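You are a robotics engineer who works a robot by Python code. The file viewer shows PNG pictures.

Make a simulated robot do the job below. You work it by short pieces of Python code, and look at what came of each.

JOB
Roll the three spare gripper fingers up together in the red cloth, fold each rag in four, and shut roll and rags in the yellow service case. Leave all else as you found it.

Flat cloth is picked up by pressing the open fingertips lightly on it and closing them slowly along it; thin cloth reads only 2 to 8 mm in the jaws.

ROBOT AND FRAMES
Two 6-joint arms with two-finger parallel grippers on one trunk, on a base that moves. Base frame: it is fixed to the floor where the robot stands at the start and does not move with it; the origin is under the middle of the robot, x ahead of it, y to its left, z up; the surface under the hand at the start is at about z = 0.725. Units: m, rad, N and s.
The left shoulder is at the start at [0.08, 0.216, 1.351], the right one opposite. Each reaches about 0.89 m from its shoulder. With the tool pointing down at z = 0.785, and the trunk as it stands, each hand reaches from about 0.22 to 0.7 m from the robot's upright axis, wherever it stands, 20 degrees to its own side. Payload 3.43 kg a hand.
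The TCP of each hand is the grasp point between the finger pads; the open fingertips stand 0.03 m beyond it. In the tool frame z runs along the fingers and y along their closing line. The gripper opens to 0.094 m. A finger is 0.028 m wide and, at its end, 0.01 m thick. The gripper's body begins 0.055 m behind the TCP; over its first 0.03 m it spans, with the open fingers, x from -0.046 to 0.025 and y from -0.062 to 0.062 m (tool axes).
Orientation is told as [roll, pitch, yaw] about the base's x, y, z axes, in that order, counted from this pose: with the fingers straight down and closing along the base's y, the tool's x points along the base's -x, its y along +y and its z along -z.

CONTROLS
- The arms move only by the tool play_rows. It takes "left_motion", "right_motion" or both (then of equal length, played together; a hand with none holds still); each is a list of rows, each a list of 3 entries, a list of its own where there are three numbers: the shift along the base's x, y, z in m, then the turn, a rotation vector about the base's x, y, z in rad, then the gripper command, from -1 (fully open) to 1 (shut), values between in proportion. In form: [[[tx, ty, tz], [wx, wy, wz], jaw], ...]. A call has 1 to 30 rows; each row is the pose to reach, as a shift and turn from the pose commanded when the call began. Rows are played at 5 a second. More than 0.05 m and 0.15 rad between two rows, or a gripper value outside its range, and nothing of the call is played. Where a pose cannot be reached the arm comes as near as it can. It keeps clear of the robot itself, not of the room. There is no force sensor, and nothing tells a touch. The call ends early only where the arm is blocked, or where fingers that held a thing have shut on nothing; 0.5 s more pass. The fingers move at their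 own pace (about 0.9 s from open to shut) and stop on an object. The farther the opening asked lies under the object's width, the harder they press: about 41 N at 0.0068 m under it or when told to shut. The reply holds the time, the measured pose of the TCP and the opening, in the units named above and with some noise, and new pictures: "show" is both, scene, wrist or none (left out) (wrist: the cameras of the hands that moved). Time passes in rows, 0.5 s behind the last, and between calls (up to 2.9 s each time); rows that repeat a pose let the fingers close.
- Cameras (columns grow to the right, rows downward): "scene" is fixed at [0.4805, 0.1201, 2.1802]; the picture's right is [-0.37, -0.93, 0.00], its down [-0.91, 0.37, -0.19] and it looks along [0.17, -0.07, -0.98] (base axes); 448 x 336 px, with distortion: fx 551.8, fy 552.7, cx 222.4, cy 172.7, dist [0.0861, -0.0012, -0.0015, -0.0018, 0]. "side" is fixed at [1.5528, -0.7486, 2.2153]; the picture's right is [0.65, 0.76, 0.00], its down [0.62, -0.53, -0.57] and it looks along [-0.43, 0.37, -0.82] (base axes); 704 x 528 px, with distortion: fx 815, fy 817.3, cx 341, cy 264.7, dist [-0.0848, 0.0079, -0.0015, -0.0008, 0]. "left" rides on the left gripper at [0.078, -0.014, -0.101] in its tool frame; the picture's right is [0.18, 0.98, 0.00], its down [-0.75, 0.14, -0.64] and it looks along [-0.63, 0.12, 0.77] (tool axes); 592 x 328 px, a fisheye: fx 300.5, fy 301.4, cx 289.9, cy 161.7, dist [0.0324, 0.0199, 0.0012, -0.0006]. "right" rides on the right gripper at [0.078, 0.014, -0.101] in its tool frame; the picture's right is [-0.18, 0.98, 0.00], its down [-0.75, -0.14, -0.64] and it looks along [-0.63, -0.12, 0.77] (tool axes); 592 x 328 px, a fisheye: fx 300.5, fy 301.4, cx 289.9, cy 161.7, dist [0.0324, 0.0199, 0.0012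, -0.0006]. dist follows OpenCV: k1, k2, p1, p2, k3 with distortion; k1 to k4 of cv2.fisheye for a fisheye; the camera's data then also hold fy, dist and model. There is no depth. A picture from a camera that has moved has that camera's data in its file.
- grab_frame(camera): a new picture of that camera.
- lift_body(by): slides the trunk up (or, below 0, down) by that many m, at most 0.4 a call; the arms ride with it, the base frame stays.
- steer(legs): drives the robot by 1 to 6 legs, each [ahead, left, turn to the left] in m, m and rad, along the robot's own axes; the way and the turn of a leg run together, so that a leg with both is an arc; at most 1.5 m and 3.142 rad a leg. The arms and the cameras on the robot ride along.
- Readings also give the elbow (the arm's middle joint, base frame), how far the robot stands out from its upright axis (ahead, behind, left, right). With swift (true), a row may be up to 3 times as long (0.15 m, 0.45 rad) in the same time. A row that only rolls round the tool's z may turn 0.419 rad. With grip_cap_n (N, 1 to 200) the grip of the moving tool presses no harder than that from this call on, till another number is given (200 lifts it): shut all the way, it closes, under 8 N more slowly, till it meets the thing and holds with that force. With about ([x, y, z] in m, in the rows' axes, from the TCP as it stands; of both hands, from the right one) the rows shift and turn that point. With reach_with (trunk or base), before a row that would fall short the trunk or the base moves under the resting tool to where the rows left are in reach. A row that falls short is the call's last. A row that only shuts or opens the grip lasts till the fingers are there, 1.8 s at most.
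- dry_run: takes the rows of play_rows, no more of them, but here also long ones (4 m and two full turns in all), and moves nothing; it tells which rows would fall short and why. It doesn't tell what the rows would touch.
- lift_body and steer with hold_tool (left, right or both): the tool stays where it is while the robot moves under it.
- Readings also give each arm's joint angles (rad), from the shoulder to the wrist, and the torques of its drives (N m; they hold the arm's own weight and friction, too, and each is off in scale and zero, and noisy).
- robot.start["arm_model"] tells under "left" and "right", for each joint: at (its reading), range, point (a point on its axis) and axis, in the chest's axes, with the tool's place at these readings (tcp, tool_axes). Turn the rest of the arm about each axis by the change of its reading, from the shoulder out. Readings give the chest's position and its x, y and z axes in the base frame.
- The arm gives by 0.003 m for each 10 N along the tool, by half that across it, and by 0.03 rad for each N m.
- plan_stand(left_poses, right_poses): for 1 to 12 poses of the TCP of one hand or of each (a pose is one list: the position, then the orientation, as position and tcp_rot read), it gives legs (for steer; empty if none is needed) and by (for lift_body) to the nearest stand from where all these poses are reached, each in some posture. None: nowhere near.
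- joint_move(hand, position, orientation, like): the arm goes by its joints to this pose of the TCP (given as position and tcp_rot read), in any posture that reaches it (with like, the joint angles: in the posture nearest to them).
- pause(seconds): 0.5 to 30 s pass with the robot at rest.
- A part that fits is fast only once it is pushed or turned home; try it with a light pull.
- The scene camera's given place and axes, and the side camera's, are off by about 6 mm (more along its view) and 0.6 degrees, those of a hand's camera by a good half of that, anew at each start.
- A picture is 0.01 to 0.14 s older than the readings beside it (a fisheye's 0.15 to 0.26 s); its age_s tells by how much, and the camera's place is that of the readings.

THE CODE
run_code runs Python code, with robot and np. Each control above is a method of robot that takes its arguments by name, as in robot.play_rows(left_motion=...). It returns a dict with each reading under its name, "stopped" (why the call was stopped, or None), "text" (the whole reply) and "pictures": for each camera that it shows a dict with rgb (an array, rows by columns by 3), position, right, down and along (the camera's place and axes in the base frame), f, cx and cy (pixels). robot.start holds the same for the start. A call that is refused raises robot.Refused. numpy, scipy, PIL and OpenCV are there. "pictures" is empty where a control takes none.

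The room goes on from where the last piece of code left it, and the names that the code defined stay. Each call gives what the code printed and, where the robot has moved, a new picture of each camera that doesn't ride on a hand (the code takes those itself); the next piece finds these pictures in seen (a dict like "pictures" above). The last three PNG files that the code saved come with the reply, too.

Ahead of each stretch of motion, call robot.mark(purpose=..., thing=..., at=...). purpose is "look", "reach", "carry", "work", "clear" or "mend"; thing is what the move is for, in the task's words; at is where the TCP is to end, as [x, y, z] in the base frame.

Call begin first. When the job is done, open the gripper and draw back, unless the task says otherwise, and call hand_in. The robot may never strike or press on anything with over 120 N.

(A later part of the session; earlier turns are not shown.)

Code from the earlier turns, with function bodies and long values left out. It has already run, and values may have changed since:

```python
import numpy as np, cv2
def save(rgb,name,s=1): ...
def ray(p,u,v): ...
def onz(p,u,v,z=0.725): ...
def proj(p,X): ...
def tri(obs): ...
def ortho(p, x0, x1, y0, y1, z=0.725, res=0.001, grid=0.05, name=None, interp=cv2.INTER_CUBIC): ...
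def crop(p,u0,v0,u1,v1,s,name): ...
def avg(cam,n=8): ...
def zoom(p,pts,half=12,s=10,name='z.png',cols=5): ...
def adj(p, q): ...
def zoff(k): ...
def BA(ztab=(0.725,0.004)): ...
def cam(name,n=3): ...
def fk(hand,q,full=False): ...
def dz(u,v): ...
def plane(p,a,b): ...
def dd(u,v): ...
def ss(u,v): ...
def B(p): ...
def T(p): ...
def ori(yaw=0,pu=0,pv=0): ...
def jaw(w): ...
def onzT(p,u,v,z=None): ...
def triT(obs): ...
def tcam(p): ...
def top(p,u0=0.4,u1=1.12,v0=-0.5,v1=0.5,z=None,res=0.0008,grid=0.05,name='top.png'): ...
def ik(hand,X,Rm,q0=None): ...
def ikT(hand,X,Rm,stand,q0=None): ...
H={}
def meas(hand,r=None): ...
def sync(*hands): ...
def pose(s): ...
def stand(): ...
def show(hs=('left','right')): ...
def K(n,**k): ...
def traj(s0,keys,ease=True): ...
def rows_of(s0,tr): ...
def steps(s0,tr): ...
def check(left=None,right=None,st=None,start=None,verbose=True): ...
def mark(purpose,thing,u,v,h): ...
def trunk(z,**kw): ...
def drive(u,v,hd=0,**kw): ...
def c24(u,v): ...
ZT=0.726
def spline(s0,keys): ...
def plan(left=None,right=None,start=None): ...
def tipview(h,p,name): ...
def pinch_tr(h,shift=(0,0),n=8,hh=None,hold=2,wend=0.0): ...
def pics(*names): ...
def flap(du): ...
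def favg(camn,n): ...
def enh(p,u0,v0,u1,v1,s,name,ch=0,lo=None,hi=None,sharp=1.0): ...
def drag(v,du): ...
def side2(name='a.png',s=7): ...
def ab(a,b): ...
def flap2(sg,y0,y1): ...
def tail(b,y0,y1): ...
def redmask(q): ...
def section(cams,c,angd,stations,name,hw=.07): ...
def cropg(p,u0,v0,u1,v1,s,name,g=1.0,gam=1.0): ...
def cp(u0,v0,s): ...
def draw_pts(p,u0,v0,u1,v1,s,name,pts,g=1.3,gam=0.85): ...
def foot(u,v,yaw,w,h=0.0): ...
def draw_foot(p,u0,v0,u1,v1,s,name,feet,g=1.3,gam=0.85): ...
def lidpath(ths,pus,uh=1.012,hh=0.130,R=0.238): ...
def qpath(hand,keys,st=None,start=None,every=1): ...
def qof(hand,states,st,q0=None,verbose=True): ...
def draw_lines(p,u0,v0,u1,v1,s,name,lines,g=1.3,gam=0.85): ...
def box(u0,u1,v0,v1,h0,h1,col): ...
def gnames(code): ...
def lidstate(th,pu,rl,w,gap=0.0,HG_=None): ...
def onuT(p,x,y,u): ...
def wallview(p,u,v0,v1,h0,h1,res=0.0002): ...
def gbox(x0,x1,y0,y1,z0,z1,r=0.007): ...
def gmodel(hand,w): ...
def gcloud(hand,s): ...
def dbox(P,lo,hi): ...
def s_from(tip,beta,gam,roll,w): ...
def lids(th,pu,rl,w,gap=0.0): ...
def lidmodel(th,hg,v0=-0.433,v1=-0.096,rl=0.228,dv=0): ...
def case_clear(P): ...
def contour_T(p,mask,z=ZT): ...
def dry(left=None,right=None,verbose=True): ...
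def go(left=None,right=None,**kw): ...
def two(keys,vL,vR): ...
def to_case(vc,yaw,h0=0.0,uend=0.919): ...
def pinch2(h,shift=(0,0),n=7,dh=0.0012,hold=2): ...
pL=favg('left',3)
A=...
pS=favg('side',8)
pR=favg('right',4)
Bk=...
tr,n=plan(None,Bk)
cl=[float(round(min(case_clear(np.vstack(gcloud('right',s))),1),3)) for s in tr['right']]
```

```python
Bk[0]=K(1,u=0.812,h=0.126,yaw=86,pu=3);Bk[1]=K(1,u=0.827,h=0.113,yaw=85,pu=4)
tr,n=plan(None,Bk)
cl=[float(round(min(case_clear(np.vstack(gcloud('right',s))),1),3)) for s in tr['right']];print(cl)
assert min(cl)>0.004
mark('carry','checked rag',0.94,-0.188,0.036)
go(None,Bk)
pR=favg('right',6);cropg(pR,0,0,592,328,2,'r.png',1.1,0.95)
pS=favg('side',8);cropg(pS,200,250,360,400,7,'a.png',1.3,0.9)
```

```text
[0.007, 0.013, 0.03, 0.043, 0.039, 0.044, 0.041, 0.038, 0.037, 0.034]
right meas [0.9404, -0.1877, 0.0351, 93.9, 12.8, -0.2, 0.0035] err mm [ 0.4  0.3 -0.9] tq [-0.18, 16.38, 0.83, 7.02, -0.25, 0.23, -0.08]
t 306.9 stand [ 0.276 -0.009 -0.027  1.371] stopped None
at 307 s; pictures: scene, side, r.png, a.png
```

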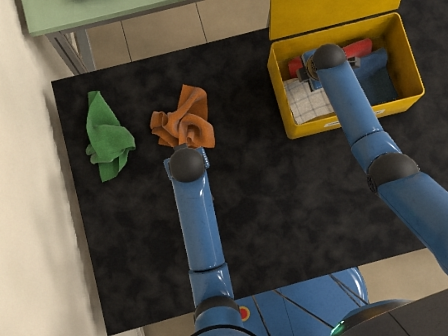

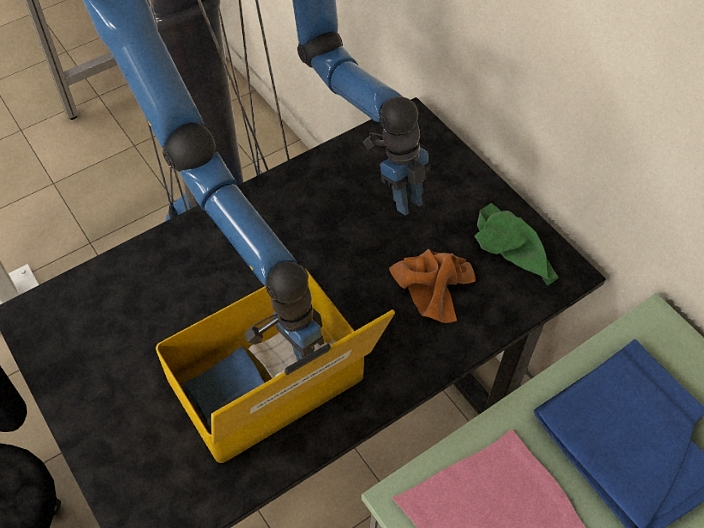

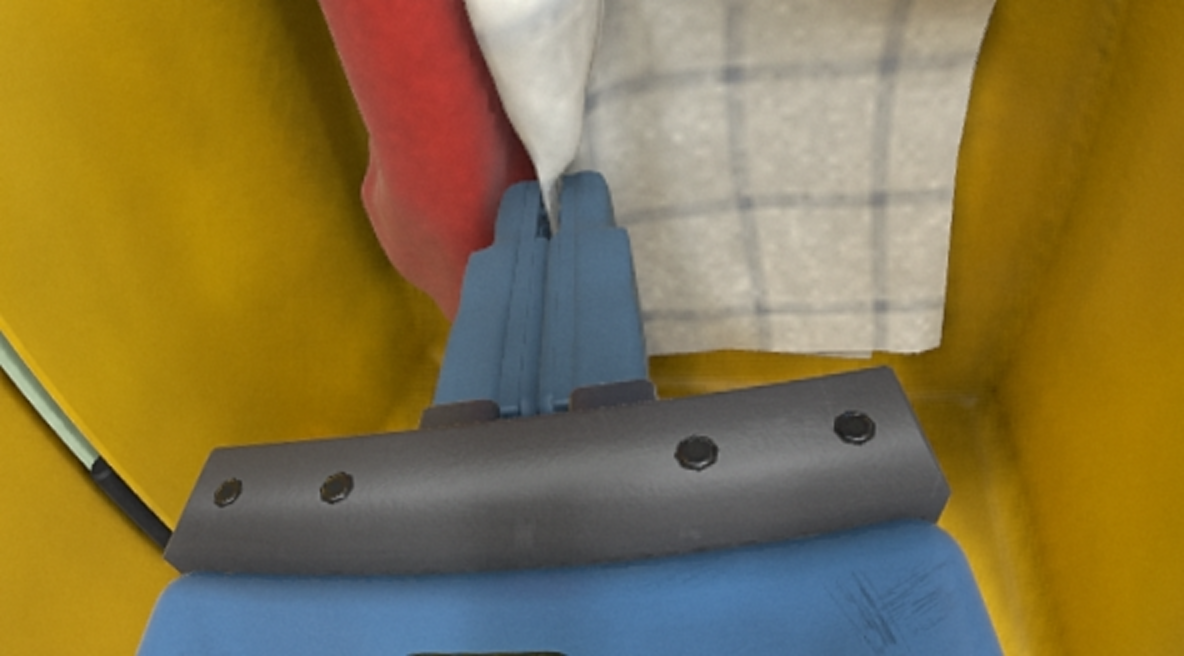

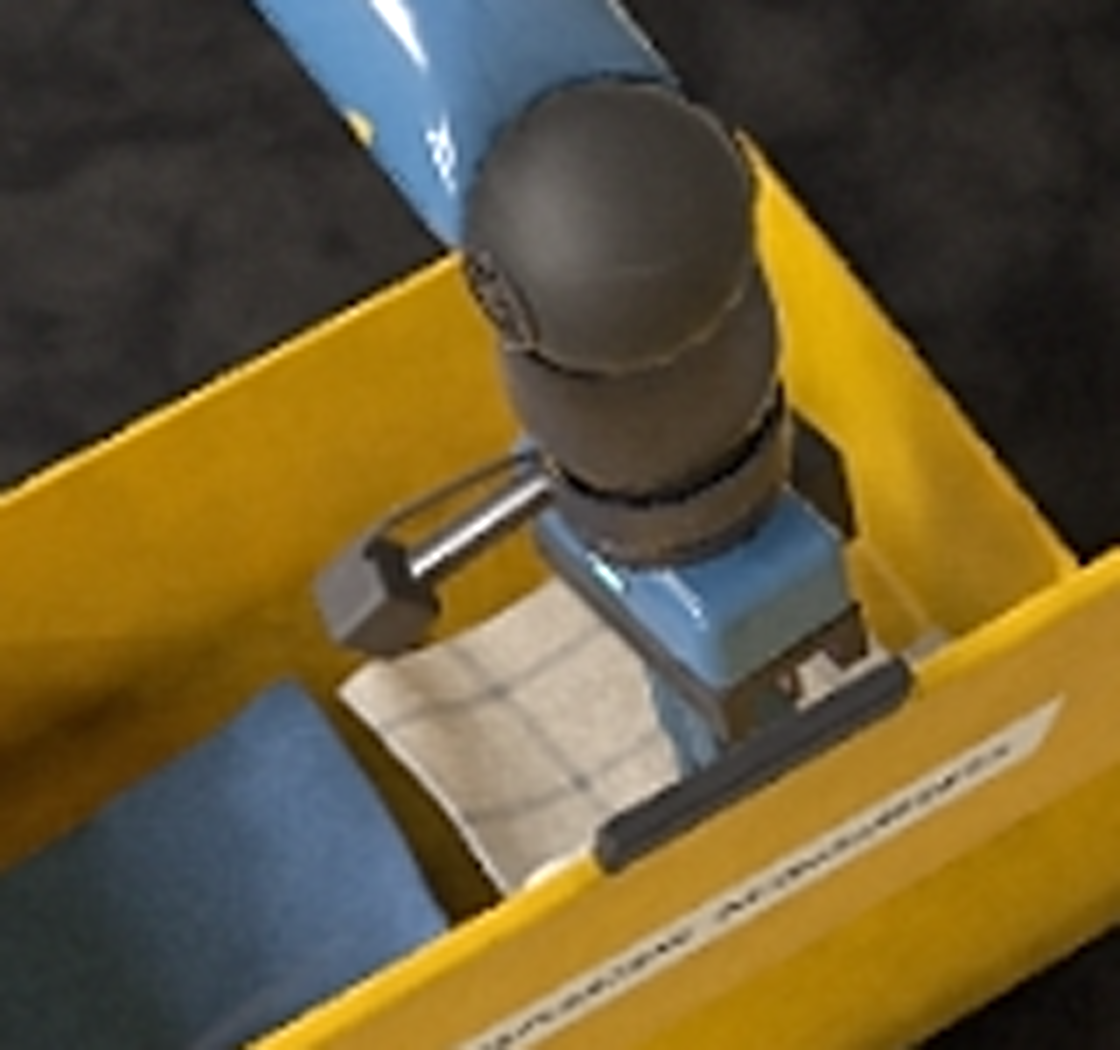

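```python
for xy,z in [((940,350),0.010),((870,357),0.006),((995,3),0.01),((650,355),0.025)]:
    print(np.round(onzT(pR,xy[0]/2-.25,xy[1]/2-.25,ZT+z),4))
print(np.round(onzT(pS,*cp(200,250,7)(338,690),ZT+0.01),4))
cropg(pR,330,130,500,200,7,'r.png',1.1,1.0)
```

```text
[ 0.8218 -0.127   0.736 ]
[ 0.845  -0.1184  0.732 ]
[ 0.8305 -0.24    0.736 ]
[ 0.9213 -0.1315  0.751 ]
[ 0.8271 -0.2608  0.736 ]
at 307 s; pictures: r.png
```

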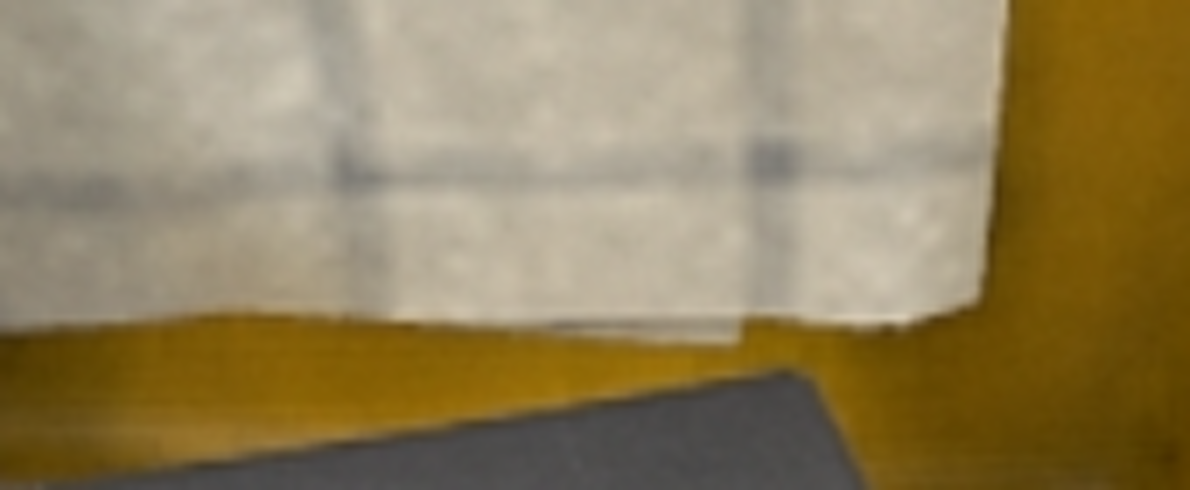

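```python
pL0=favg('left',12);cropg(pL0,165,25,345,185,6,'l.png',1.25,0.95)
pS=favg('side',16);pC=favg('scene',16)
a=cp(380,235,11);b=cp(140,75,12)
for nm,pa,pb in [('A',(848,940),(520,110)),('D',(100,370),(890,872)),('peak',(535,155),(445,885)),('n2',(265,260),(722,888)),('rlobe',(268,592),(872,610)),('l1',(945,268),(145,692)),('l2',(1053,510),(165,440)),('far r',(465,885),(800,225)),('k',(850,540),(335,460))]:
    r=triT([(pS,*a(*pa)),(pC,*b(*pb))]);print(nm,np.round(r[0]-[0,0,ZT],3),r[1])
print('low',np.round(onzT(pC,*b(220,825),ZT+0.002),3))
```

```text
A [1.017 0.14  0.008] [0.0005, 0.0005]
D [0.824 0.103 0.001] [0.0, 0.0]
peak [0.842 0.2   0.02 ] [0.0008, 0.0008]
n2 [0.827 0.141 0.013] [0.0002, 0.0002]
rlobe [0.885 0.095 0.003] [0.0037, 0.0037]
l1 [0.905 0.255 0.011] [0.0006, 0.0006]
l2 [0.962 0.237 0.008] [0.0006, 0.0006]
far r [0.97  0.084 0.017] [0.0013, 0.0013]
k [0.946 0.199 0.009] [0.0011, 0.0011]
low [0.873 0.246 0.728]
at 307 s; pictures: l.png
```

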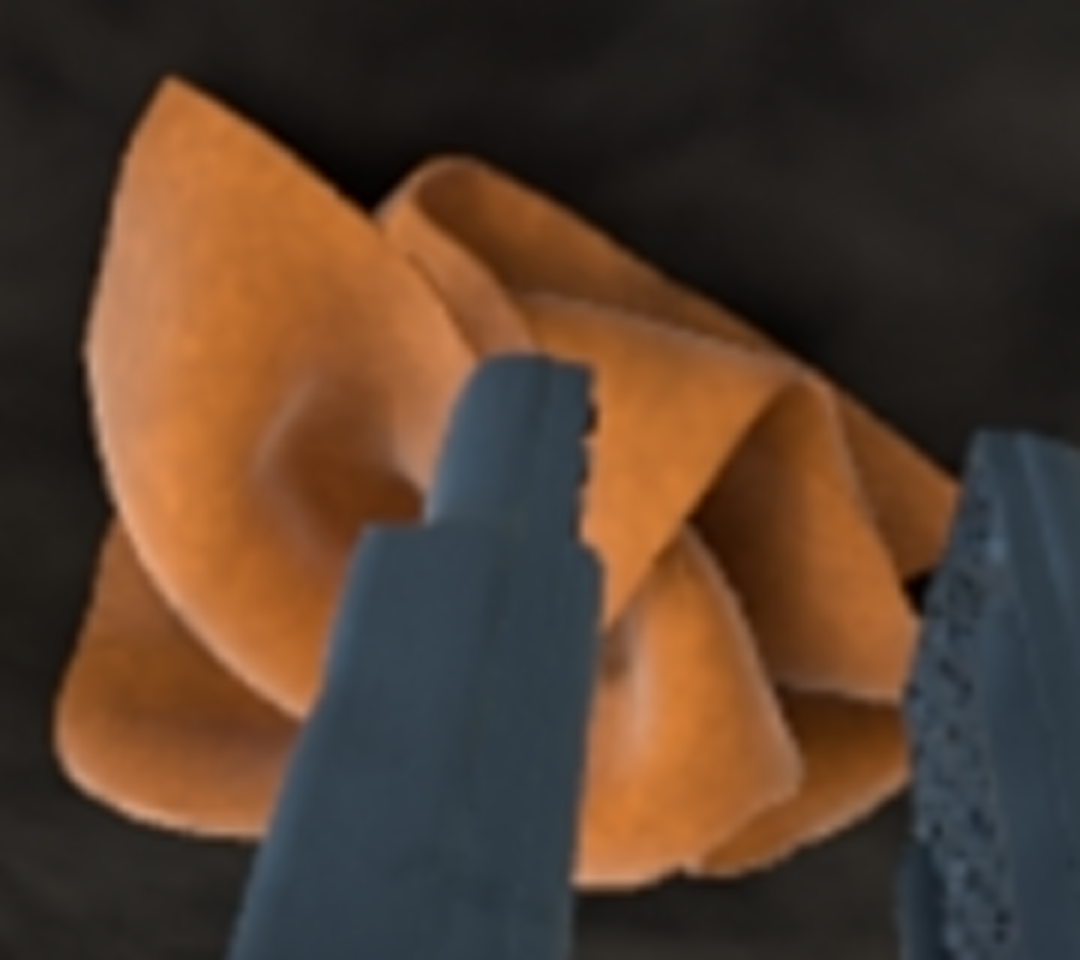

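```python
d=np.array([0.788,0.616]);cD=np.array([0.824,0.103])+0.024*d;print(cD)
Rk=[K(2,u=0.937,w=0.02),K(2,u=0.944,h=0.05),K(3,u=0.92,h=0.125,yaw=72,w=0.03),K(3,u=0.895,v=-0.13,h=0.165,yaw=46,pu=12),K(4,u=0.865,v=-0.02,h=0.155,yaw=12,pu=10,pv=4),K(6,u=cD[0]-0.002,v=cD[1]-0.012,h=0.06,yaw=-39,pu=5,pv=6),K(2,u=cD[0],v=cD[1],h=0.035,yaw=-52,pu=4,pv=6)]
Lk=[K(4),K(12,u=0.80,v=0.31,h=0.11,yaw=45,pu=10),K(6)]
print(check(Lk,Rk),dry(Lk,Rk))
tr,n=plan(Lk,Rk)
cl=[float(round(min(case_clear(np.vstack(gcloud('right',s))),1),3)) for s in tr['right']];print(cl)
from scipy.spatial import cKDTree
def hand_gap(tr): return [float(round(cKDTree(np.vstack(gcloud('left',a))).query(np.vstack(gcloud('right',b)))[0].min(),3)) for a,b in zip(tr['left'],tr['right'])]
print(hand_gap(tr))
draw_foot(pC,140,75,225,160,12,'b.png',[(cD[0],cD[1],-52,0.03,0.005)],1.25,1.0)
```

```text
[0.842912 0.117784]
left rows 25 step 0.014 0.077 unreach [] 0.0 elbowq 1.66..1.82 wristq -1.66 roll 0.14..0.54 elbow zmin 1.01 vmax 0.23
right rows 25 step 0.028 0.144 unreach [] 0.0 elbowq 0.38..1.46 wristq -1.69 roll -1.57..1.48 elbow zmin 1.06 vmax -0.06
dry: every row is in reach
True True
[0.035, 0.037, 0.035, 0.032, 0.036, 0.045, 0.053, 0.061, 0.052, 0.037, 0.031, 0.027, 0.029, 0.028, 0.037, 0.055, 0.073, 0.091, 0.105, 0.11, 0.119, 0.13, 0.138, 0.145, 0.149]
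[0.293, 0.292, 0.293, 0.295, 0.296, 0.297, 0.302, 0.309, 0.308, 0.297, 0.283, 0.271, 0.259, 0.246, 0.228, 0.207, 0.187, 0.162, 0.128, 0.098, 0.074, 0.059, 0.055, 0.058, 0.055]
at 307 s; pictures: scene, side, b.png
```

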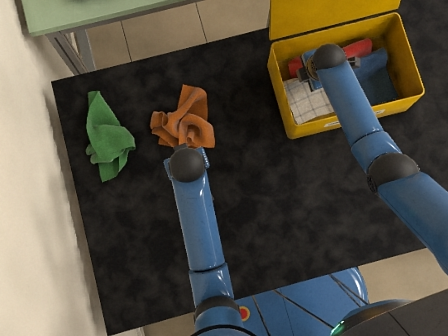

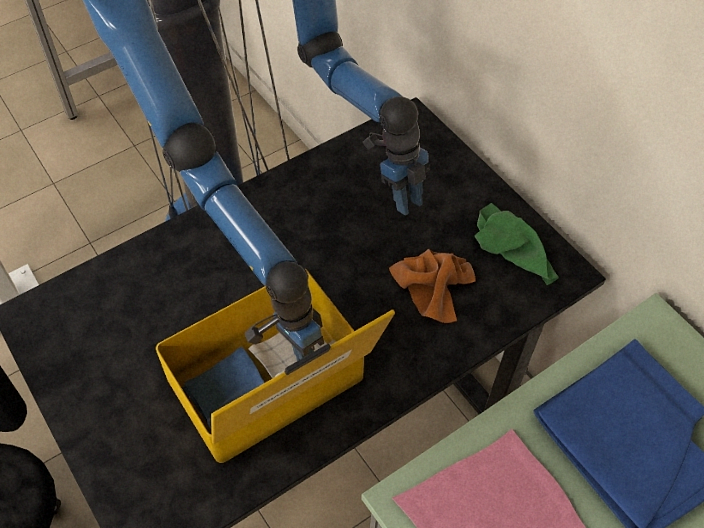

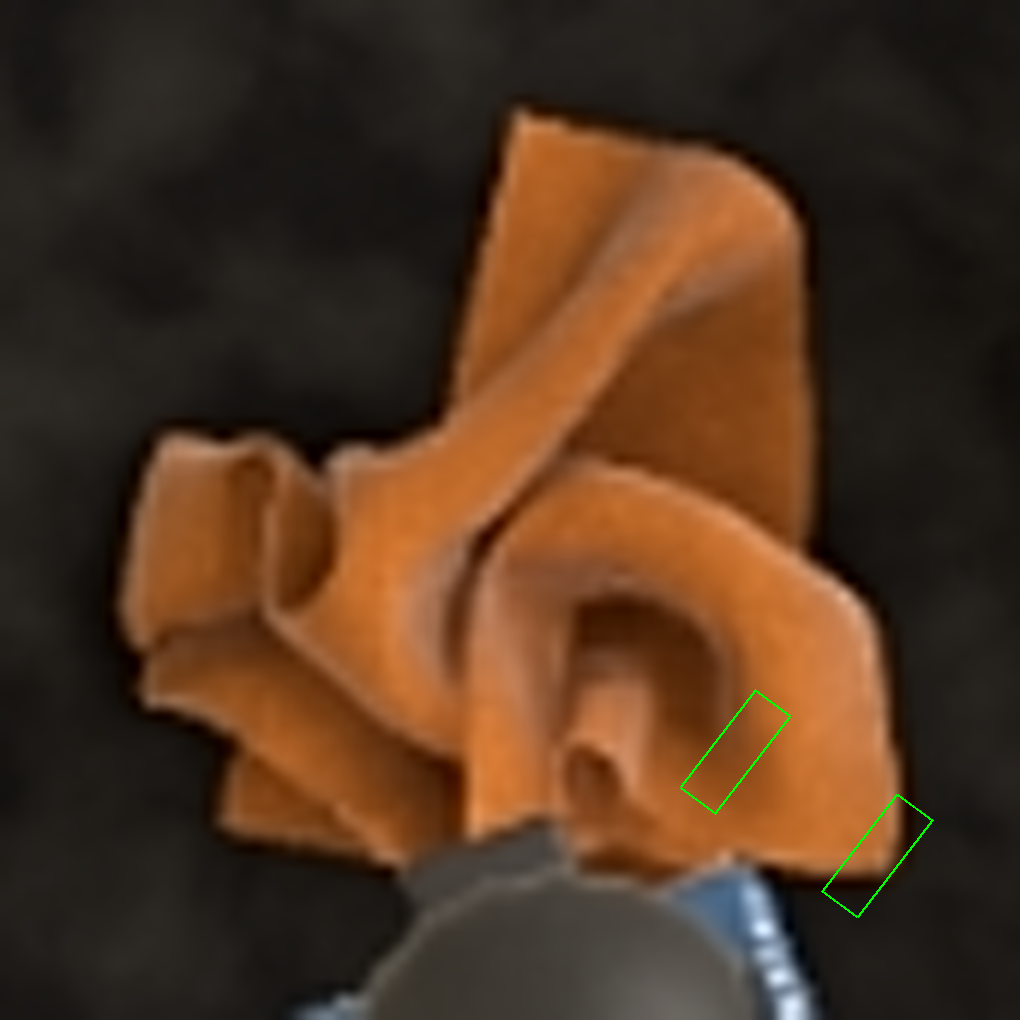

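```python
cD=np.array([0.824,0.103])+0.021*d
st=stand();print(st)
for z in (1.371,1.32,1.30,1.28):
    s2=np.array(st,float).copy();s2[3]=z;print(z)
    qof('right',[[cD[0],cD[1],0,-52,0,0,0.024]],s2)
    qof('left',[[0.885,0.23,0,45,0,0,0.024],[0.83,0.40,0,45,0,0,0.024]],s2)
```

```text
(np.float64(0.2759730609828878), np.float64(-0.009171674423751408), np.float64(-0.026904374445633733), np.float64(1.3706))
1.371
[  0.841   0.116   0.    -52.      0.      0.   ] q [-0.61  0.85  0.22  0.   -0.98  1.52] e0.029 el [ 0.6  -0.05  1.16] wr [0.81 0.1  0.97]
[ 0.885  0.23   0.    45.     0.     0.   ] q [ 0.04  0.62  0.62 -0.   -1.24  0.74] e0.000 el [0.6  0.22 1.1 ] wr [0.88 0.23 0.96]
[ 0.83  0.4   0.   45.    0.    0.  ] q [ 0.39  0.53  0.79 -0.   -1.32  0.4 ] e0.000 el [0.55 0.29 1.08] wr [0.83 0.4  0.96]
1.32
[  0.841   0.116   0.    -52.      0.      0.   ] q [-0.61  0.92  0.22  0.   -1.12  1.52] e0.007 el [ 0.61 -0.05  1.13] wr [0.83 0.11 0.96]
[ 0.885  0.23   0.    45.     0.     0.   ] q [ 0.04  0.54  0.94 -0.   -1.48  0.74] e0.000 el [0.57 0.22 1.03] wr [0.88 0.23 0.96]
[ 0.83  0.4   0.   45.    0.    0.  ] q [ 0.39  0.47  1.05 -0.   -1.52  0.4 ] e0.000 el [0.54 0.28 1.01] wr [0.83 0.4  0.96]
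1.3
[  0.841   0.116   0.    -52.      0.      0.   ] q [-0.61  0.89  0.34  0.   -1.23  1.52] e0.000 el [ 0.61 -0.05  1.1 ] wr [0.84 0.12 0.96]
[ 0.885  0.23   0.    45.     0.     0.   ] q [ 0.04  0.52  1.03 -0.   -1.55  0.74] e0.000 el [0.57 0.22 1.  ] wr [0.88 0.23 0.96]
[ 0.83  0.4   0.   45.    0.    0.  ] q [ 0.39  0.46  1.13 -0.   -1.59  0.4 ] e0.000 el [0.54 0.28 0.99] wr [0.83 0.4  0.96]
1.28
[  0.841   0.116   0.    -52.      0.      0.   ] q [-0.61  0.81  0.58  0.   -1.38  1.52] e0.000 el [ 0.59 -0.06  1.06] wr [0.84 0.12 0.96]
[ 0.885  0.23   0.    45.     0.     0.   ] q [ 0.04  0.52  1.1  -0.   -1.62  0.74] e0.000 el [0.57 0.22 0.98] wr [0.88 0.23 0.96]
[ 0.83  0.4   0.   45.    0.    0.  ] q [ 0.39  0.46  1.2  -0.   -1.66  0.4 ] e0.000 el [0.53 0.28 0.97] wr [0.83 0.4  0.96]
at 307 s; pictures: none, as the robot has not moved
```

```python
Rk=[K(2,u=0.937,w=0.02),K(2,u=0.944,h=0.05),K(3,u=0.92,h=0.125,yaw=72,w=0.024),K(3,u=0.895,v=-0.13,h=0.165,yaw=46,pu=12),K(4,u=0.865,v=-0.02,h=0.16,yaw=12,pu=9),K(8,u=cD[0],v=cD[1],h=0.13,yaw=-52,pu=0,pv=0)]
Lk=[K(4),K(12,u=0.83,v=0.31,h=0.18,yaw=45,pu=12,w=0.024),K(6)]
print(check(Lk,Rk),dry(Lk,Rk))
tr,n=plan(Lk,Rk)
cl=[float(round(min(case_clear(np.vstack(gcloud('right',s))),1),3)) for s in tr['right']];print(min(cl),min(hand_gap(tr)))
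assert min(cl)>0.02 and min(hand_gap(tr))>0.04
mark('reach','orange rag',cD[0],cD[1],0.04)
go(Lk,Rk)
trunk(1.28);show();print(H)
pR=favg('right',6);cropg(pR,0,0,592,328,2,'r.png',1.1,0.95)
pL=favg('left',6);cropg(pL,0,0,592,328,2,'l.png',1.2,0.95)
pS=favg('side',8);cropg(pS,160,280,350,440,6,'a.png',1.4,0.85)
```

```text
left rows 26 step 0.016 0.074 unreach [] 0.0 elbowq 1.74..1.82 wristq -1.81 roll 0.14..0.56 elbow zmin 1.01 vmax 0.24
right rows 26 step 0.027 0.143 unreach [] 0.0 elbowq 0.80..1.45 wristq -1.71 roll -1.57..1.52 elbow zmin 1.06 vmax -0.07
dry: every row is in reach
True True
0.028 0.031
Traceback (most recent call last):
  File "code160", line 6, in <module>
    assert min(cl)>0.02 and min(hand_gap(tr))>0.04
           ^^^^^^^^^^^^^^^^^^^^^^^^^^^^^^^^^^^^^^^
AssertionError
at 307 s; pictures: scene, side
```

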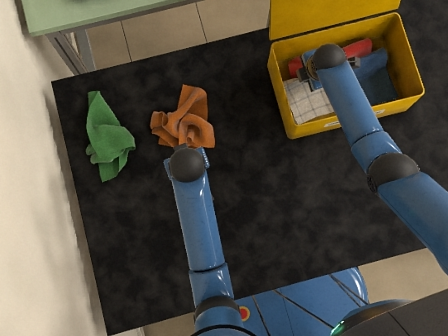

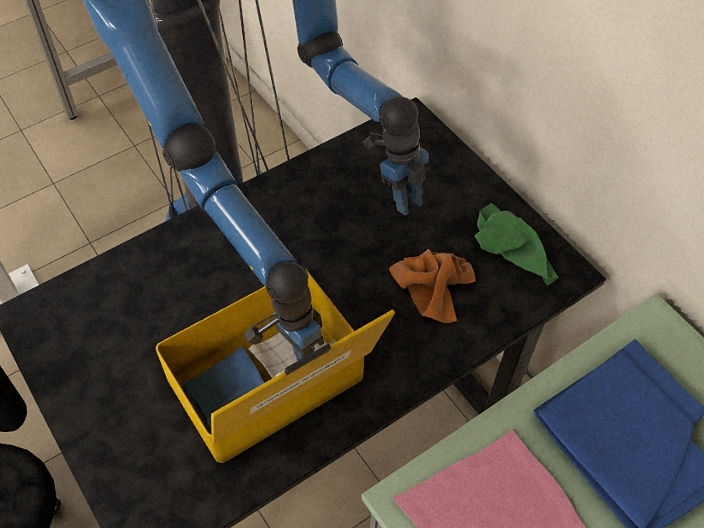

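```python
Lk=[K(4),K(12,u=0.83,v=0.335,h=0.18,yaw=45,pu=12,w=0.024),K(6)]
tr,n=plan(Lk,Rk);print(min(hand_gap(tr)))
assert min(hand_gap(tr))>0.04
mark('reach','orange rag',cD[0],cD[1],0.04)
go(Lk,Rk)
trunk(1.28);show();print(H)
pR=favg('right',6);cropg(pR,0,0,592,328,2,'r.png',1.1,0.95)
pL=favg('left',6);cropg(pL,0,0,592,328,2,'l.png',1.2,0.95)
pS=favg('side',8);cropg(pS,160,280,350,440,6,'a.png',1.4,0.85)
```

```text
0.05
left meas [0.8302, 0.3358, 0.1799, 44.6, 11.9, 0.0, 0.024] err mm [ 0.2  0.8 -0.1] tq [0.23, 13.6, -0.11, 6.82, 0.1, 0.23, 0.01]
right meas [0.8404, 0.1165, 0.1297, -51.8, -0.2, 0.0, 0.0235] err mm [-0.1  0.6 -0.3] tq [0.3, 18.67, 0.65, 6.92, -0.08, -0.02, -0.14]
t 312.4 stand [ 0.276 -0.009 -0.027  1.371] stopped None
left meas [0.8299, 0.3352, 0.09, 44.7, 12.0, 0.1, 0.024] err mm [0. 0. 0.] tq [-0.09, 13.07, 0.05, 6.73, 0.08, 0.35, -0.05]
right meas [0.8407, 0.1166, 0.0392, -51.6, -0.1, 0.2, 0.0235] err mm [0. 0. 0.] tq [0.09, 19.34, 0.75, 6.4, -0.16, 0.06, -0.11]
t 314.1 stand [ 0.275 -0.009 -0.027  1.279] stopped None
left meas [0.8299, 0.3352, 0.09, 44.7, 12.0, 0.1, 0.024] err mm [0. 0. 0.] tq [-0.09, 13.07, 0.05, 6.73, 0.08, 0.35, -0.05]
right meas [0.8407, 0.1166, 0.0392, -51.6, -0.1, 0.2, 0.0235] err mm [0. 0. 0.] tq [0.09, 19.34, 0.75, 6.4, -0.16, 0.06, -0.11]
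t 314.1 stand [ 0.275 -0.009 -0.027  1.279] stopped None
{'left': array([8.29943818e-01, 3.35175472e-01, 8.99567863e-02, 4.46844172e+01,
       1.20105289e+01, 1.22063479e-01, 2.40000000e-02]), 'right': array([ 8.40722620e-01,  1.16561722e-01,  3.92002400e-02, -5.16260331e+01,
       -1.42274963e-01,  1.79673973e-01,  2.40000000e-02])}
at 314 s; pictures: scene, side, r.png, l.png, a.png
```

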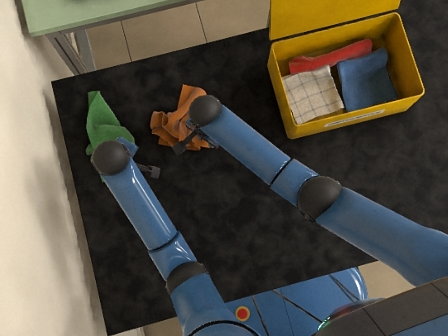

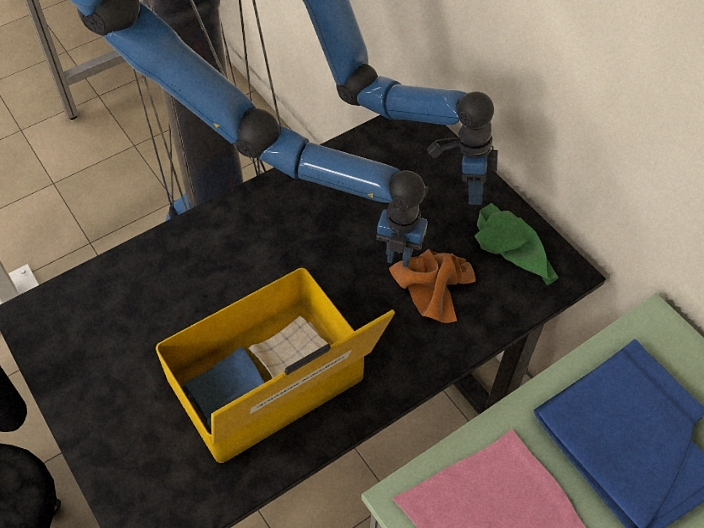

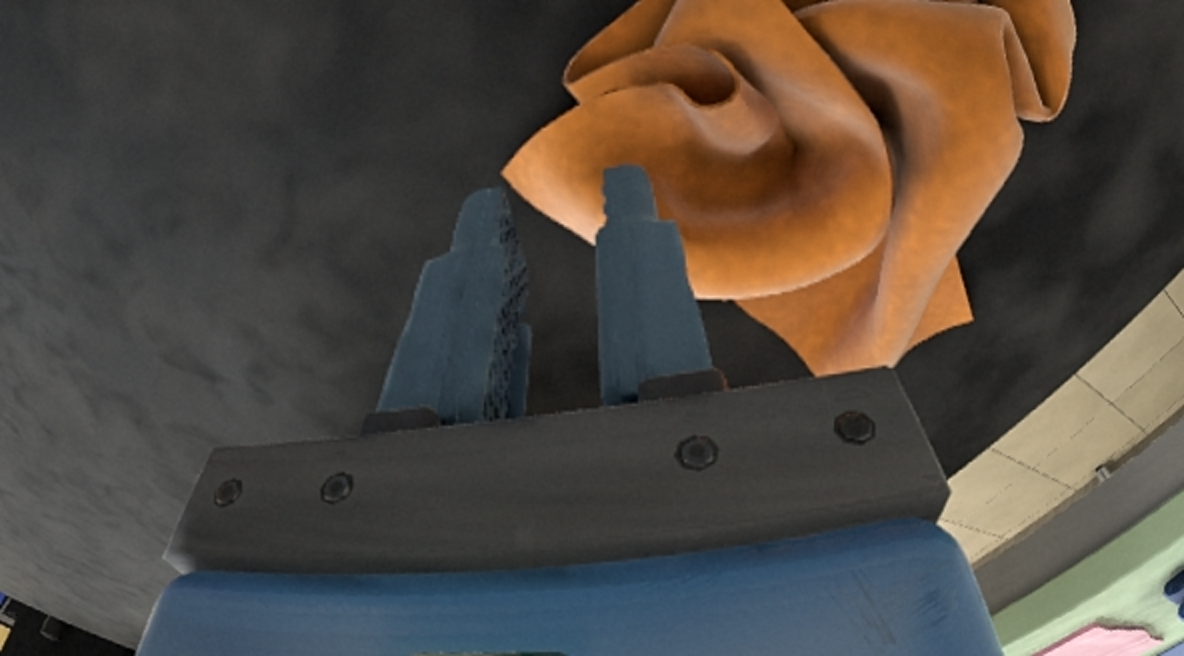

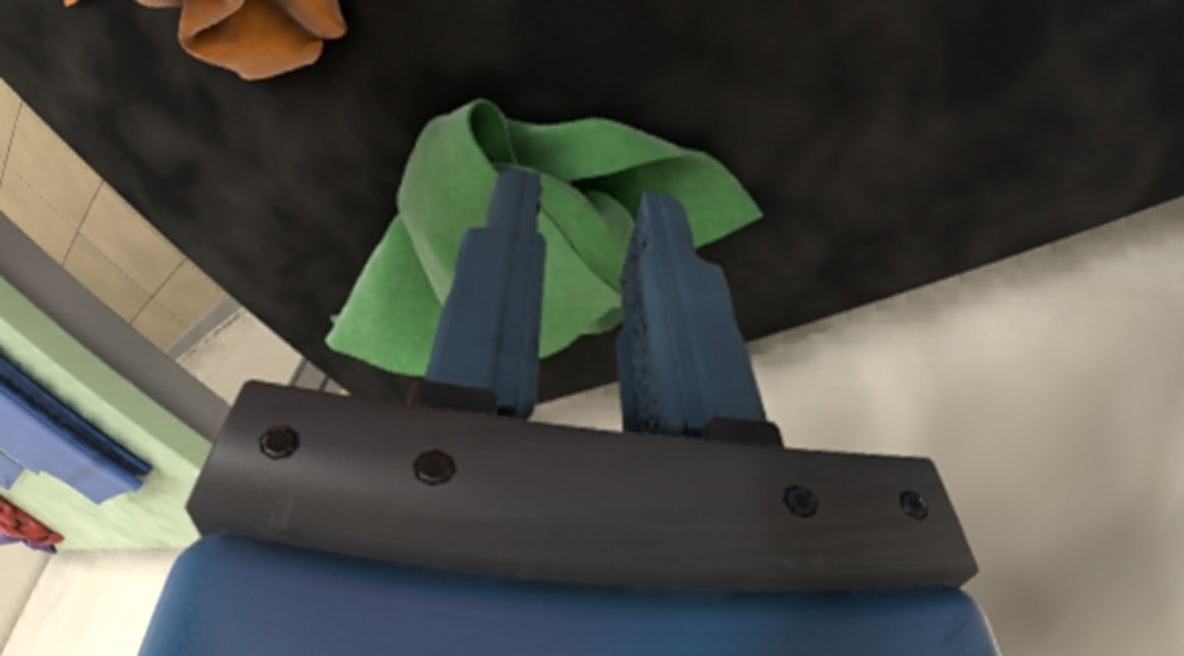

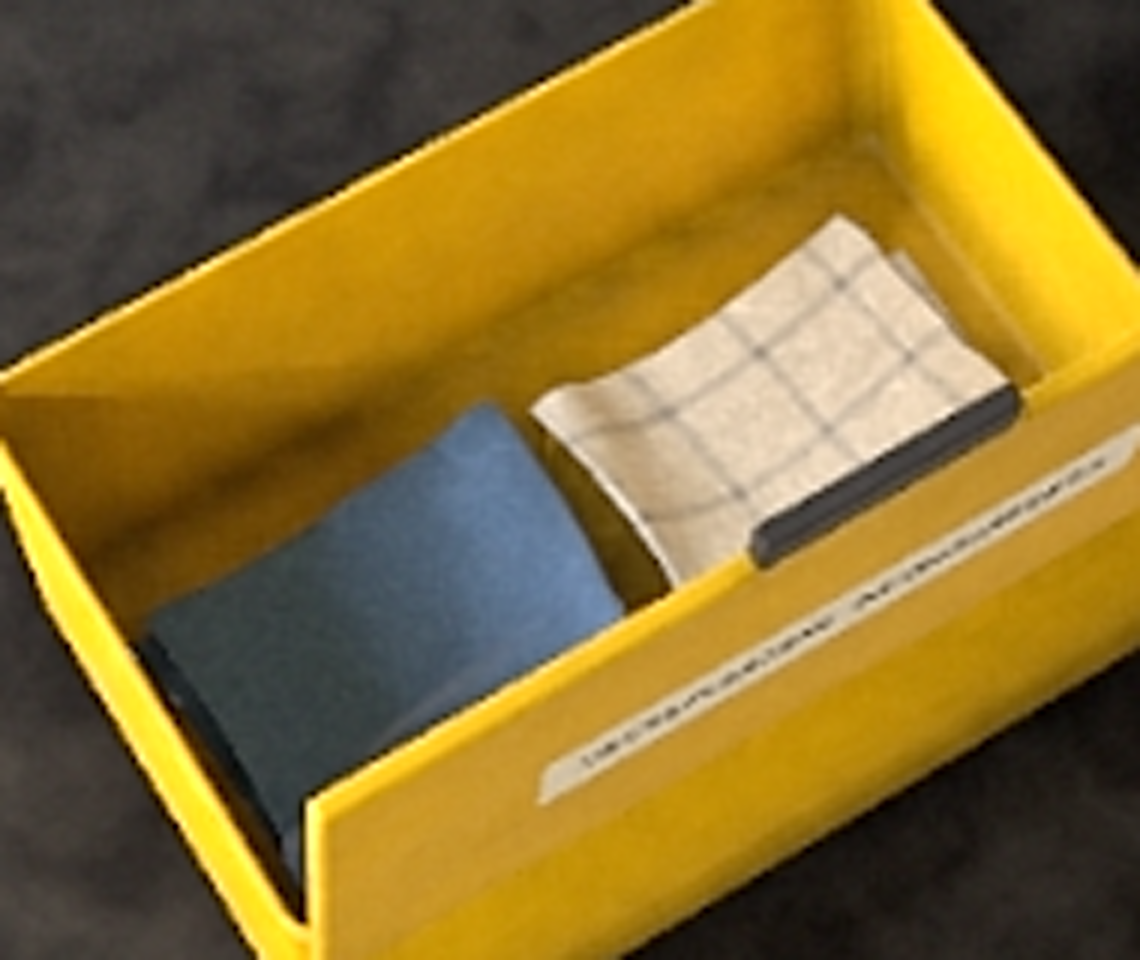

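```python
pLg=pL
r=triT([(pR,503/2-.25,173/2-.25),(pS,*cp(380,235,11)(100,370)),(pC,*cp(140,75,12)(890,872))]);print(r)
print(onzT(pR,503/2-.25,173/2-.25,ZT+0.002),onzT(pR,563/2-.25,80/2-.25,ZT+0.008))
draw_foot(pR,200,0,480,170,4,'r.png',[(cD[0],cD[1],-52,0.024,0.002)],1.1,0.95)
```

```text
(array([0.82442866, 0.10328683, 0.7273899 ]), [0.0008, 0.0002, 0.0007])
[0.82518309 0.10340396 0.728     ] [0.82779539 0.14104382 0.734     ]
at 314 s; pictures: r.png
```

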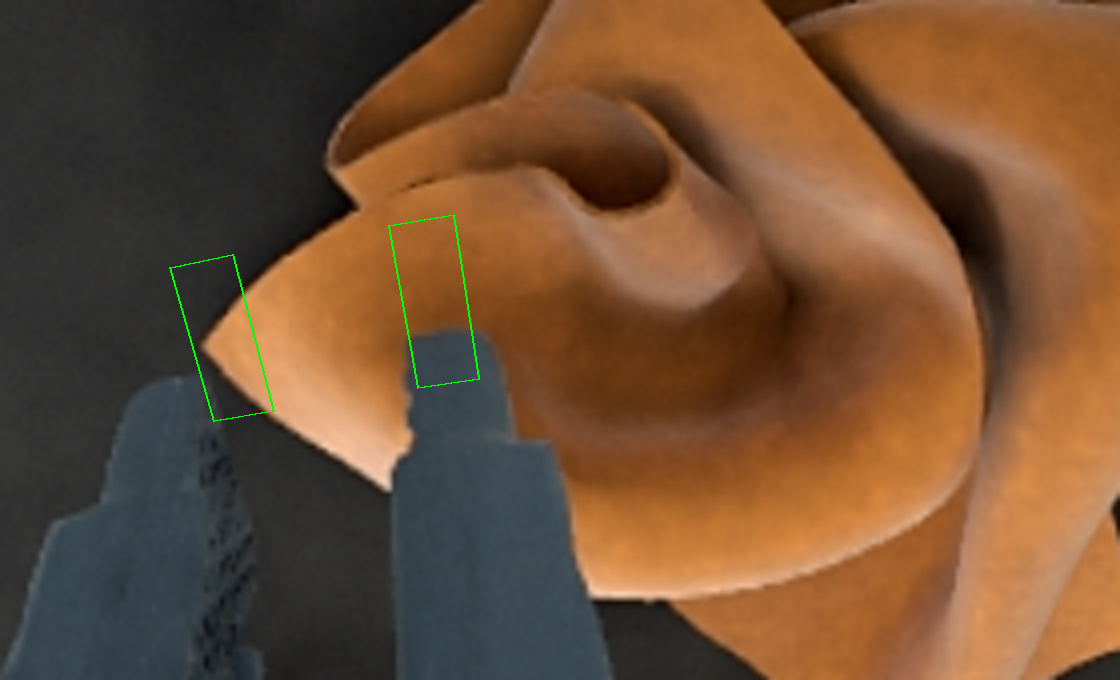

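```python
cD=np.array([0.8246,0.1034])+0.018*d
mark('reach','orange rag',cD[0],cD[1],-0.0015)
go(None,[K(2,u=cD[0],v=cD[1],h=0.012,yaw=-52,pu=0,pv=0,w=0.0235),K(2,h=-0.0015)])
pR=favg('right',2);cropg(pR,150,0,480,170,3,'r0.png',1.1,0.95)
go(None,pinch2('right',tuple(0.0075*d),n=5,dh=0.001))
pR=favg('right',2);cropg(pR,150,0,480,170,3,'r.png',1.1,0.95)
```

```text
right meas [0.8392, 0.1153, 0.0021, -52.1, 0.2, 0.4, 0.0235] err mm [0.4 0.8 3.6] tq [0.22, 15.5, 0.74, 4.88, -0.08, 0.01, -0.12]
t 315.2 stand [ 0.274 -0.01  -0.027  1.279] stopped None
right meas [0.8448, 0.1194, 0.0019, -52.1, 0.2, -0.1, 0.001] err mm [0.1 0.2 2.4] tq [-0.08, 17.44, 0.74, 4.95, -0.23, 0.22, -0.09]
t 316.6 stand [ 0.275 -0.009 -0.027  1.279] stopped None
at 317 s; pictures: scene, side, r0.png, r.png
```

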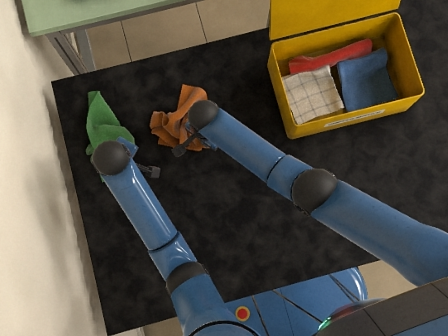

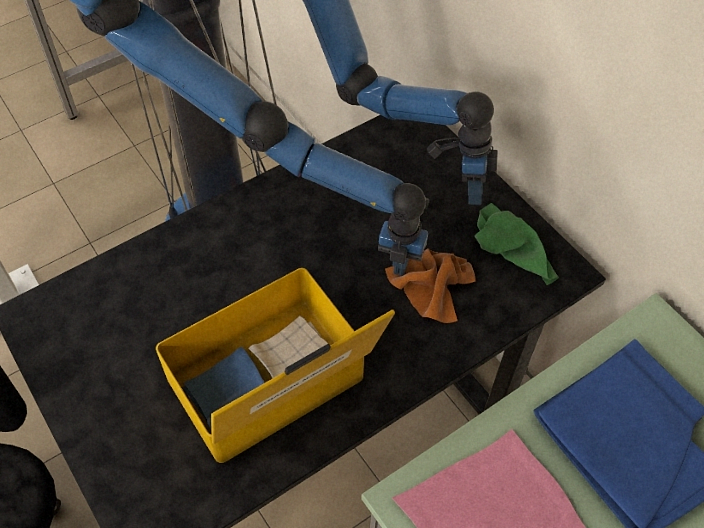

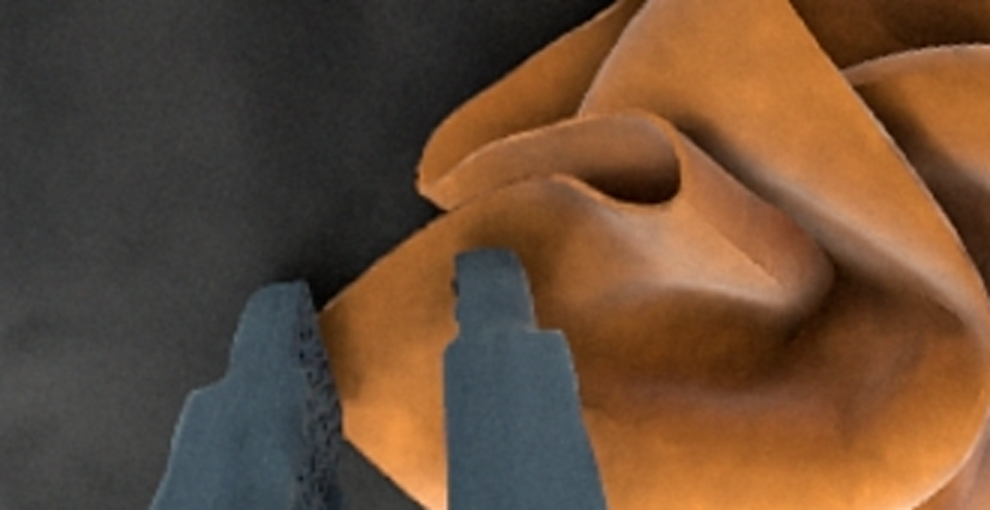

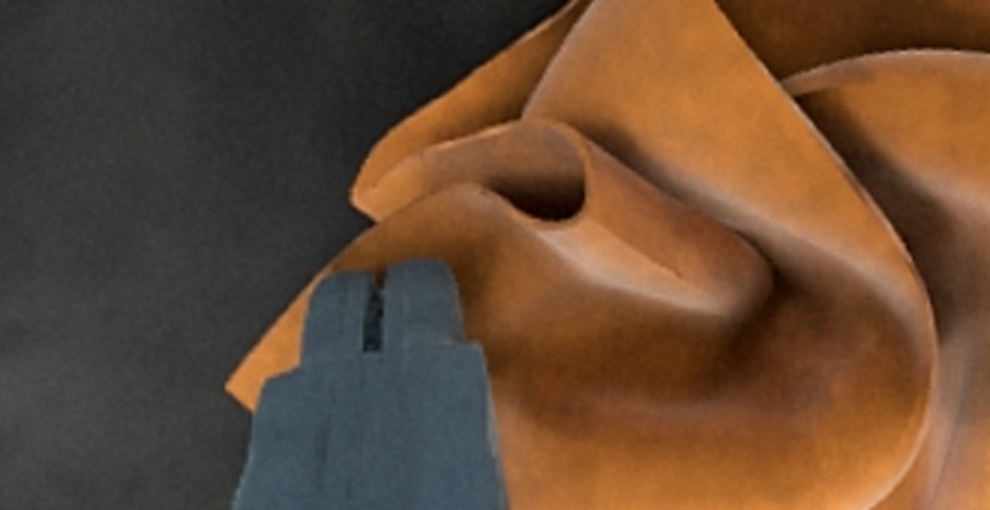

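```python
X=onzT(pR,*cp(150,0,3)(225,387),ZT+0.002);print(X,(H['right'][:2]-X[:2])@d,(H['right'][:2]-X[:2])@np.array([-d[1],d[0]]))
X2=onzT(pR,*cp(150,0,3)(352,198),ZT+0.006);X3=onzT(pR,*cp(150,0,3)(378,220),ZT+0.003);print(X2,X3)
pS=favg('side',10);cropg(pS,375,235,445,305,14,'a.png',1.4,0.9)
```

```text
[0.82235768 0.09457207 0.728     ] 0.03271514972453307 0.005575137946429641
[0.82765903 0.13981313 0.732     ] [0.8333636  0.13700073 0.729     ]
at 317 s; pictures: a.png
```

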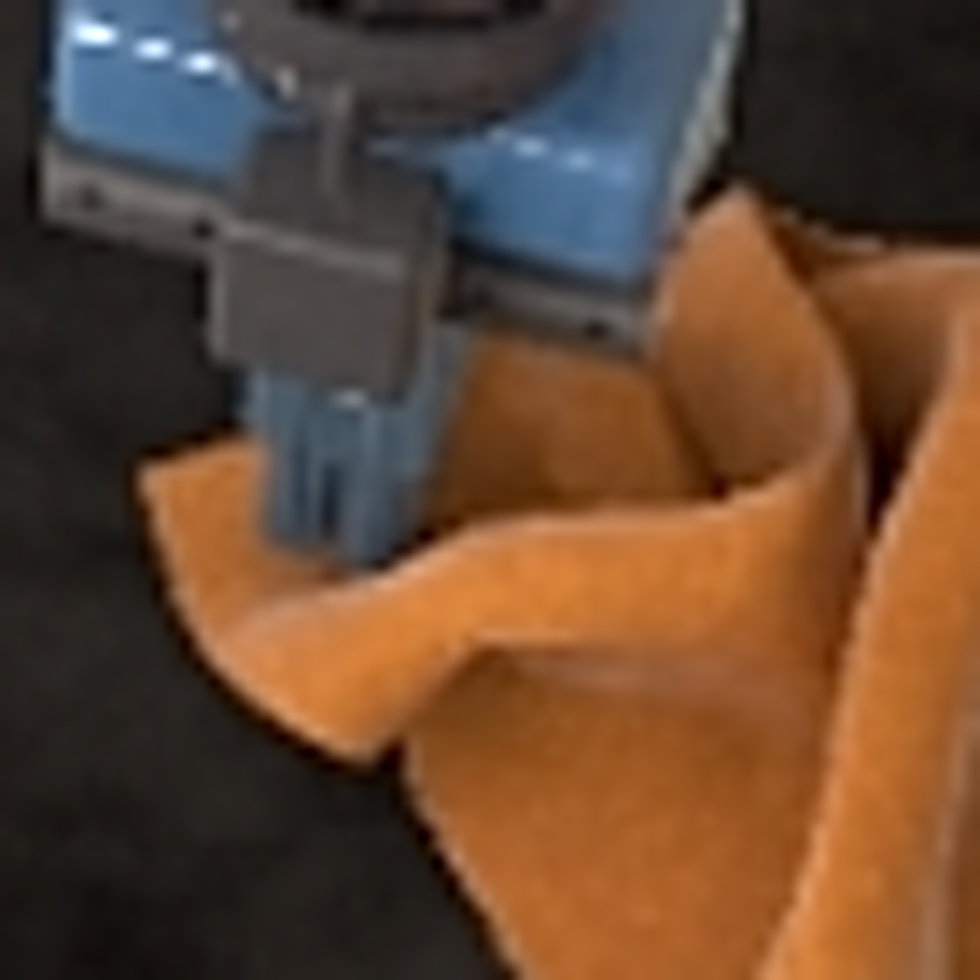

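```python
d2=np.array([0.616,0.788]);cD=np.array([0.8224,0.0946])+0.0172*d2
mark('mend','orange rag',cD[0],cD[1],-0.002)
go(None,[K(1,h=0.0055),K(2,u=cD[0],v=cD[1],h=0.006,yaw=-38,w=0.022),K(2,h=-0.002)])
pR=favg('right',2);cropg(pR,150,0,480,170,3,'r0.png',1.1,0.95)
pS=favg('side',6);cropg(pS,375,235,445,305,14,'a.png',1.4,0.9)
```

```text
right meas [0.8331, 0.1085, 0.0011, -38.1, 0.3, 0.1, 0.022] err mm [0.1 0.4 3.1] tq [0.14, 15.85, 0.81, 4.63, -0.07, 0.18, -0.11]
t 318.0 stand [ 0.274 -0.009 -0.027  1.279] stopped None
at 318 s; pictures: scene, side, r0.png, a.png
```

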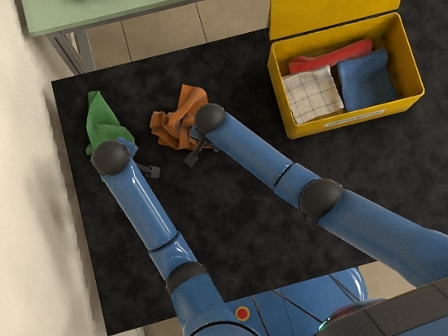

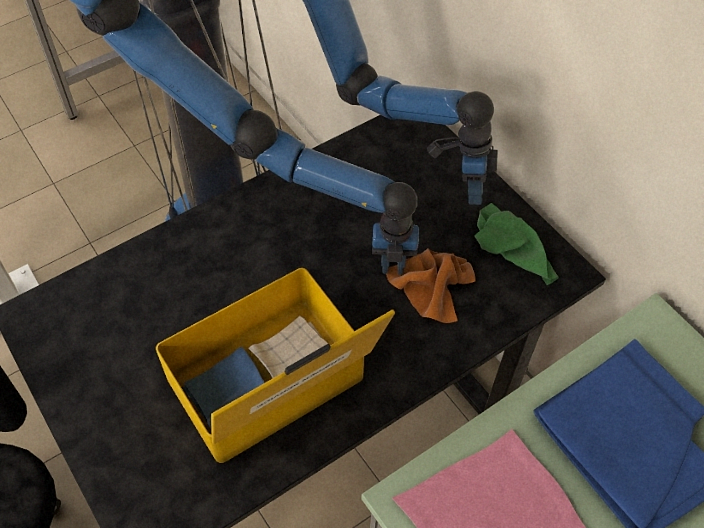

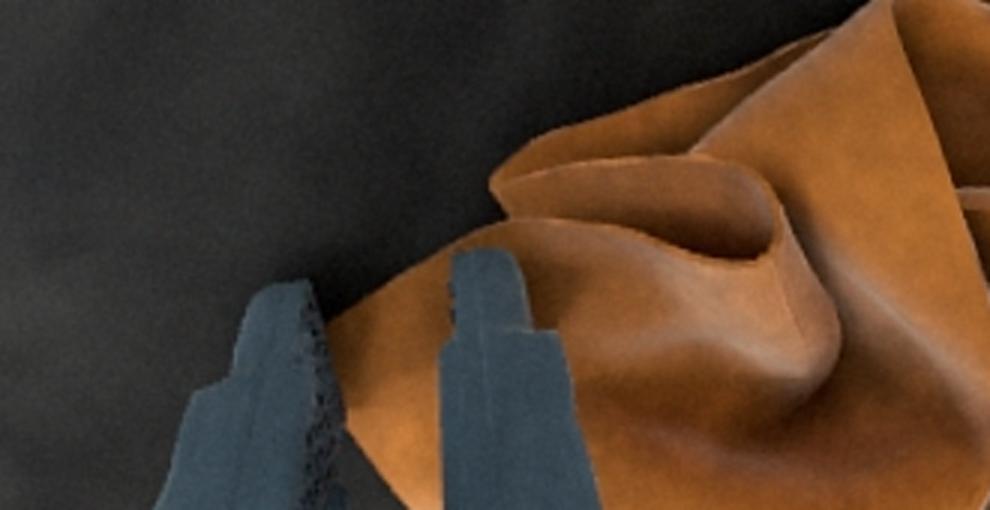

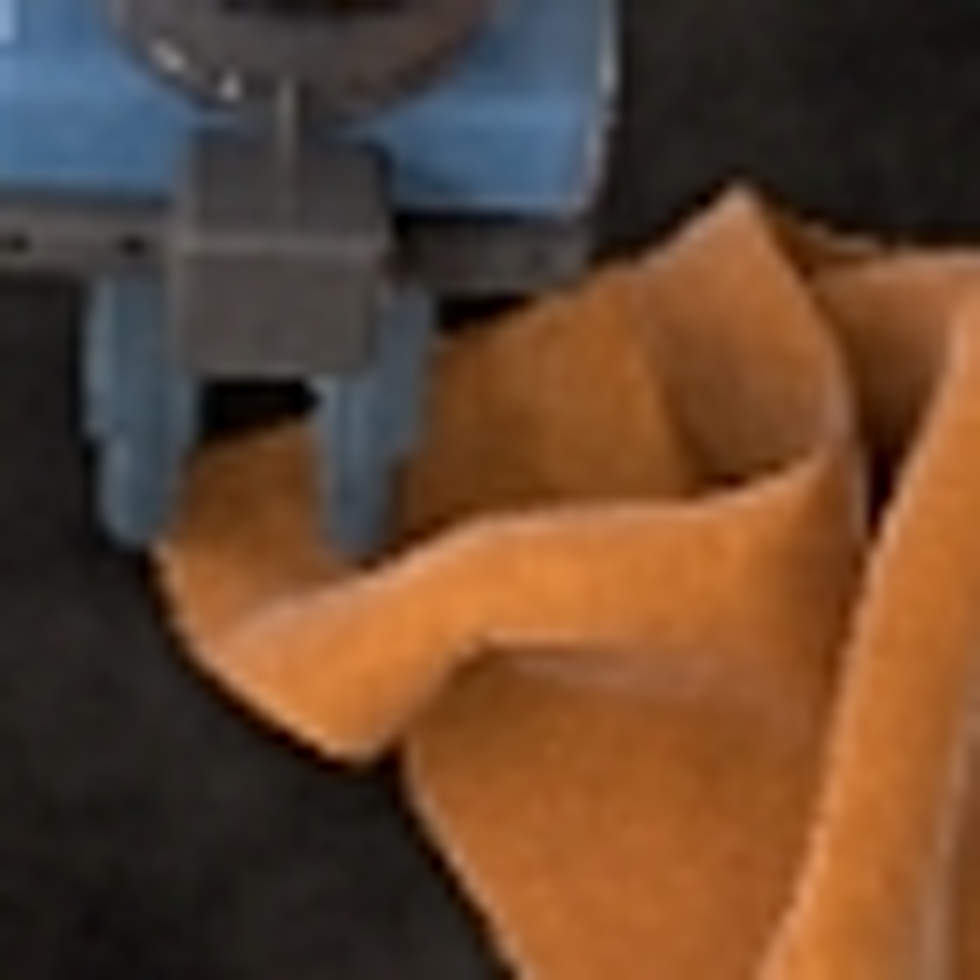

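```python
go(None,pinch2('right',tuple(0.004*d2),n=5,dh=0.0005))
pR=favg('right',2);cropg(pR,150,0,480,170,3,'r.png',1.1,0.95)
pS=favg('side',6);cropg(pS,375,235,445,305,14,'a.png',1.4,0.9)
```

```text
right meas [0.8359, 0.1114, 0.0012, -38.1, 0.2, 0.1, 0.002] err mm [0.5 0.1 2.7] tq [-0.07, 15.72, 0.75, 4.92, -0.14, 0.22, -0.11]
t 321.4 stand [ 0.275 -0.009 -0.027  1.279] stopped None
at 321 s; pictures: scene, side, r.png, a.png
```

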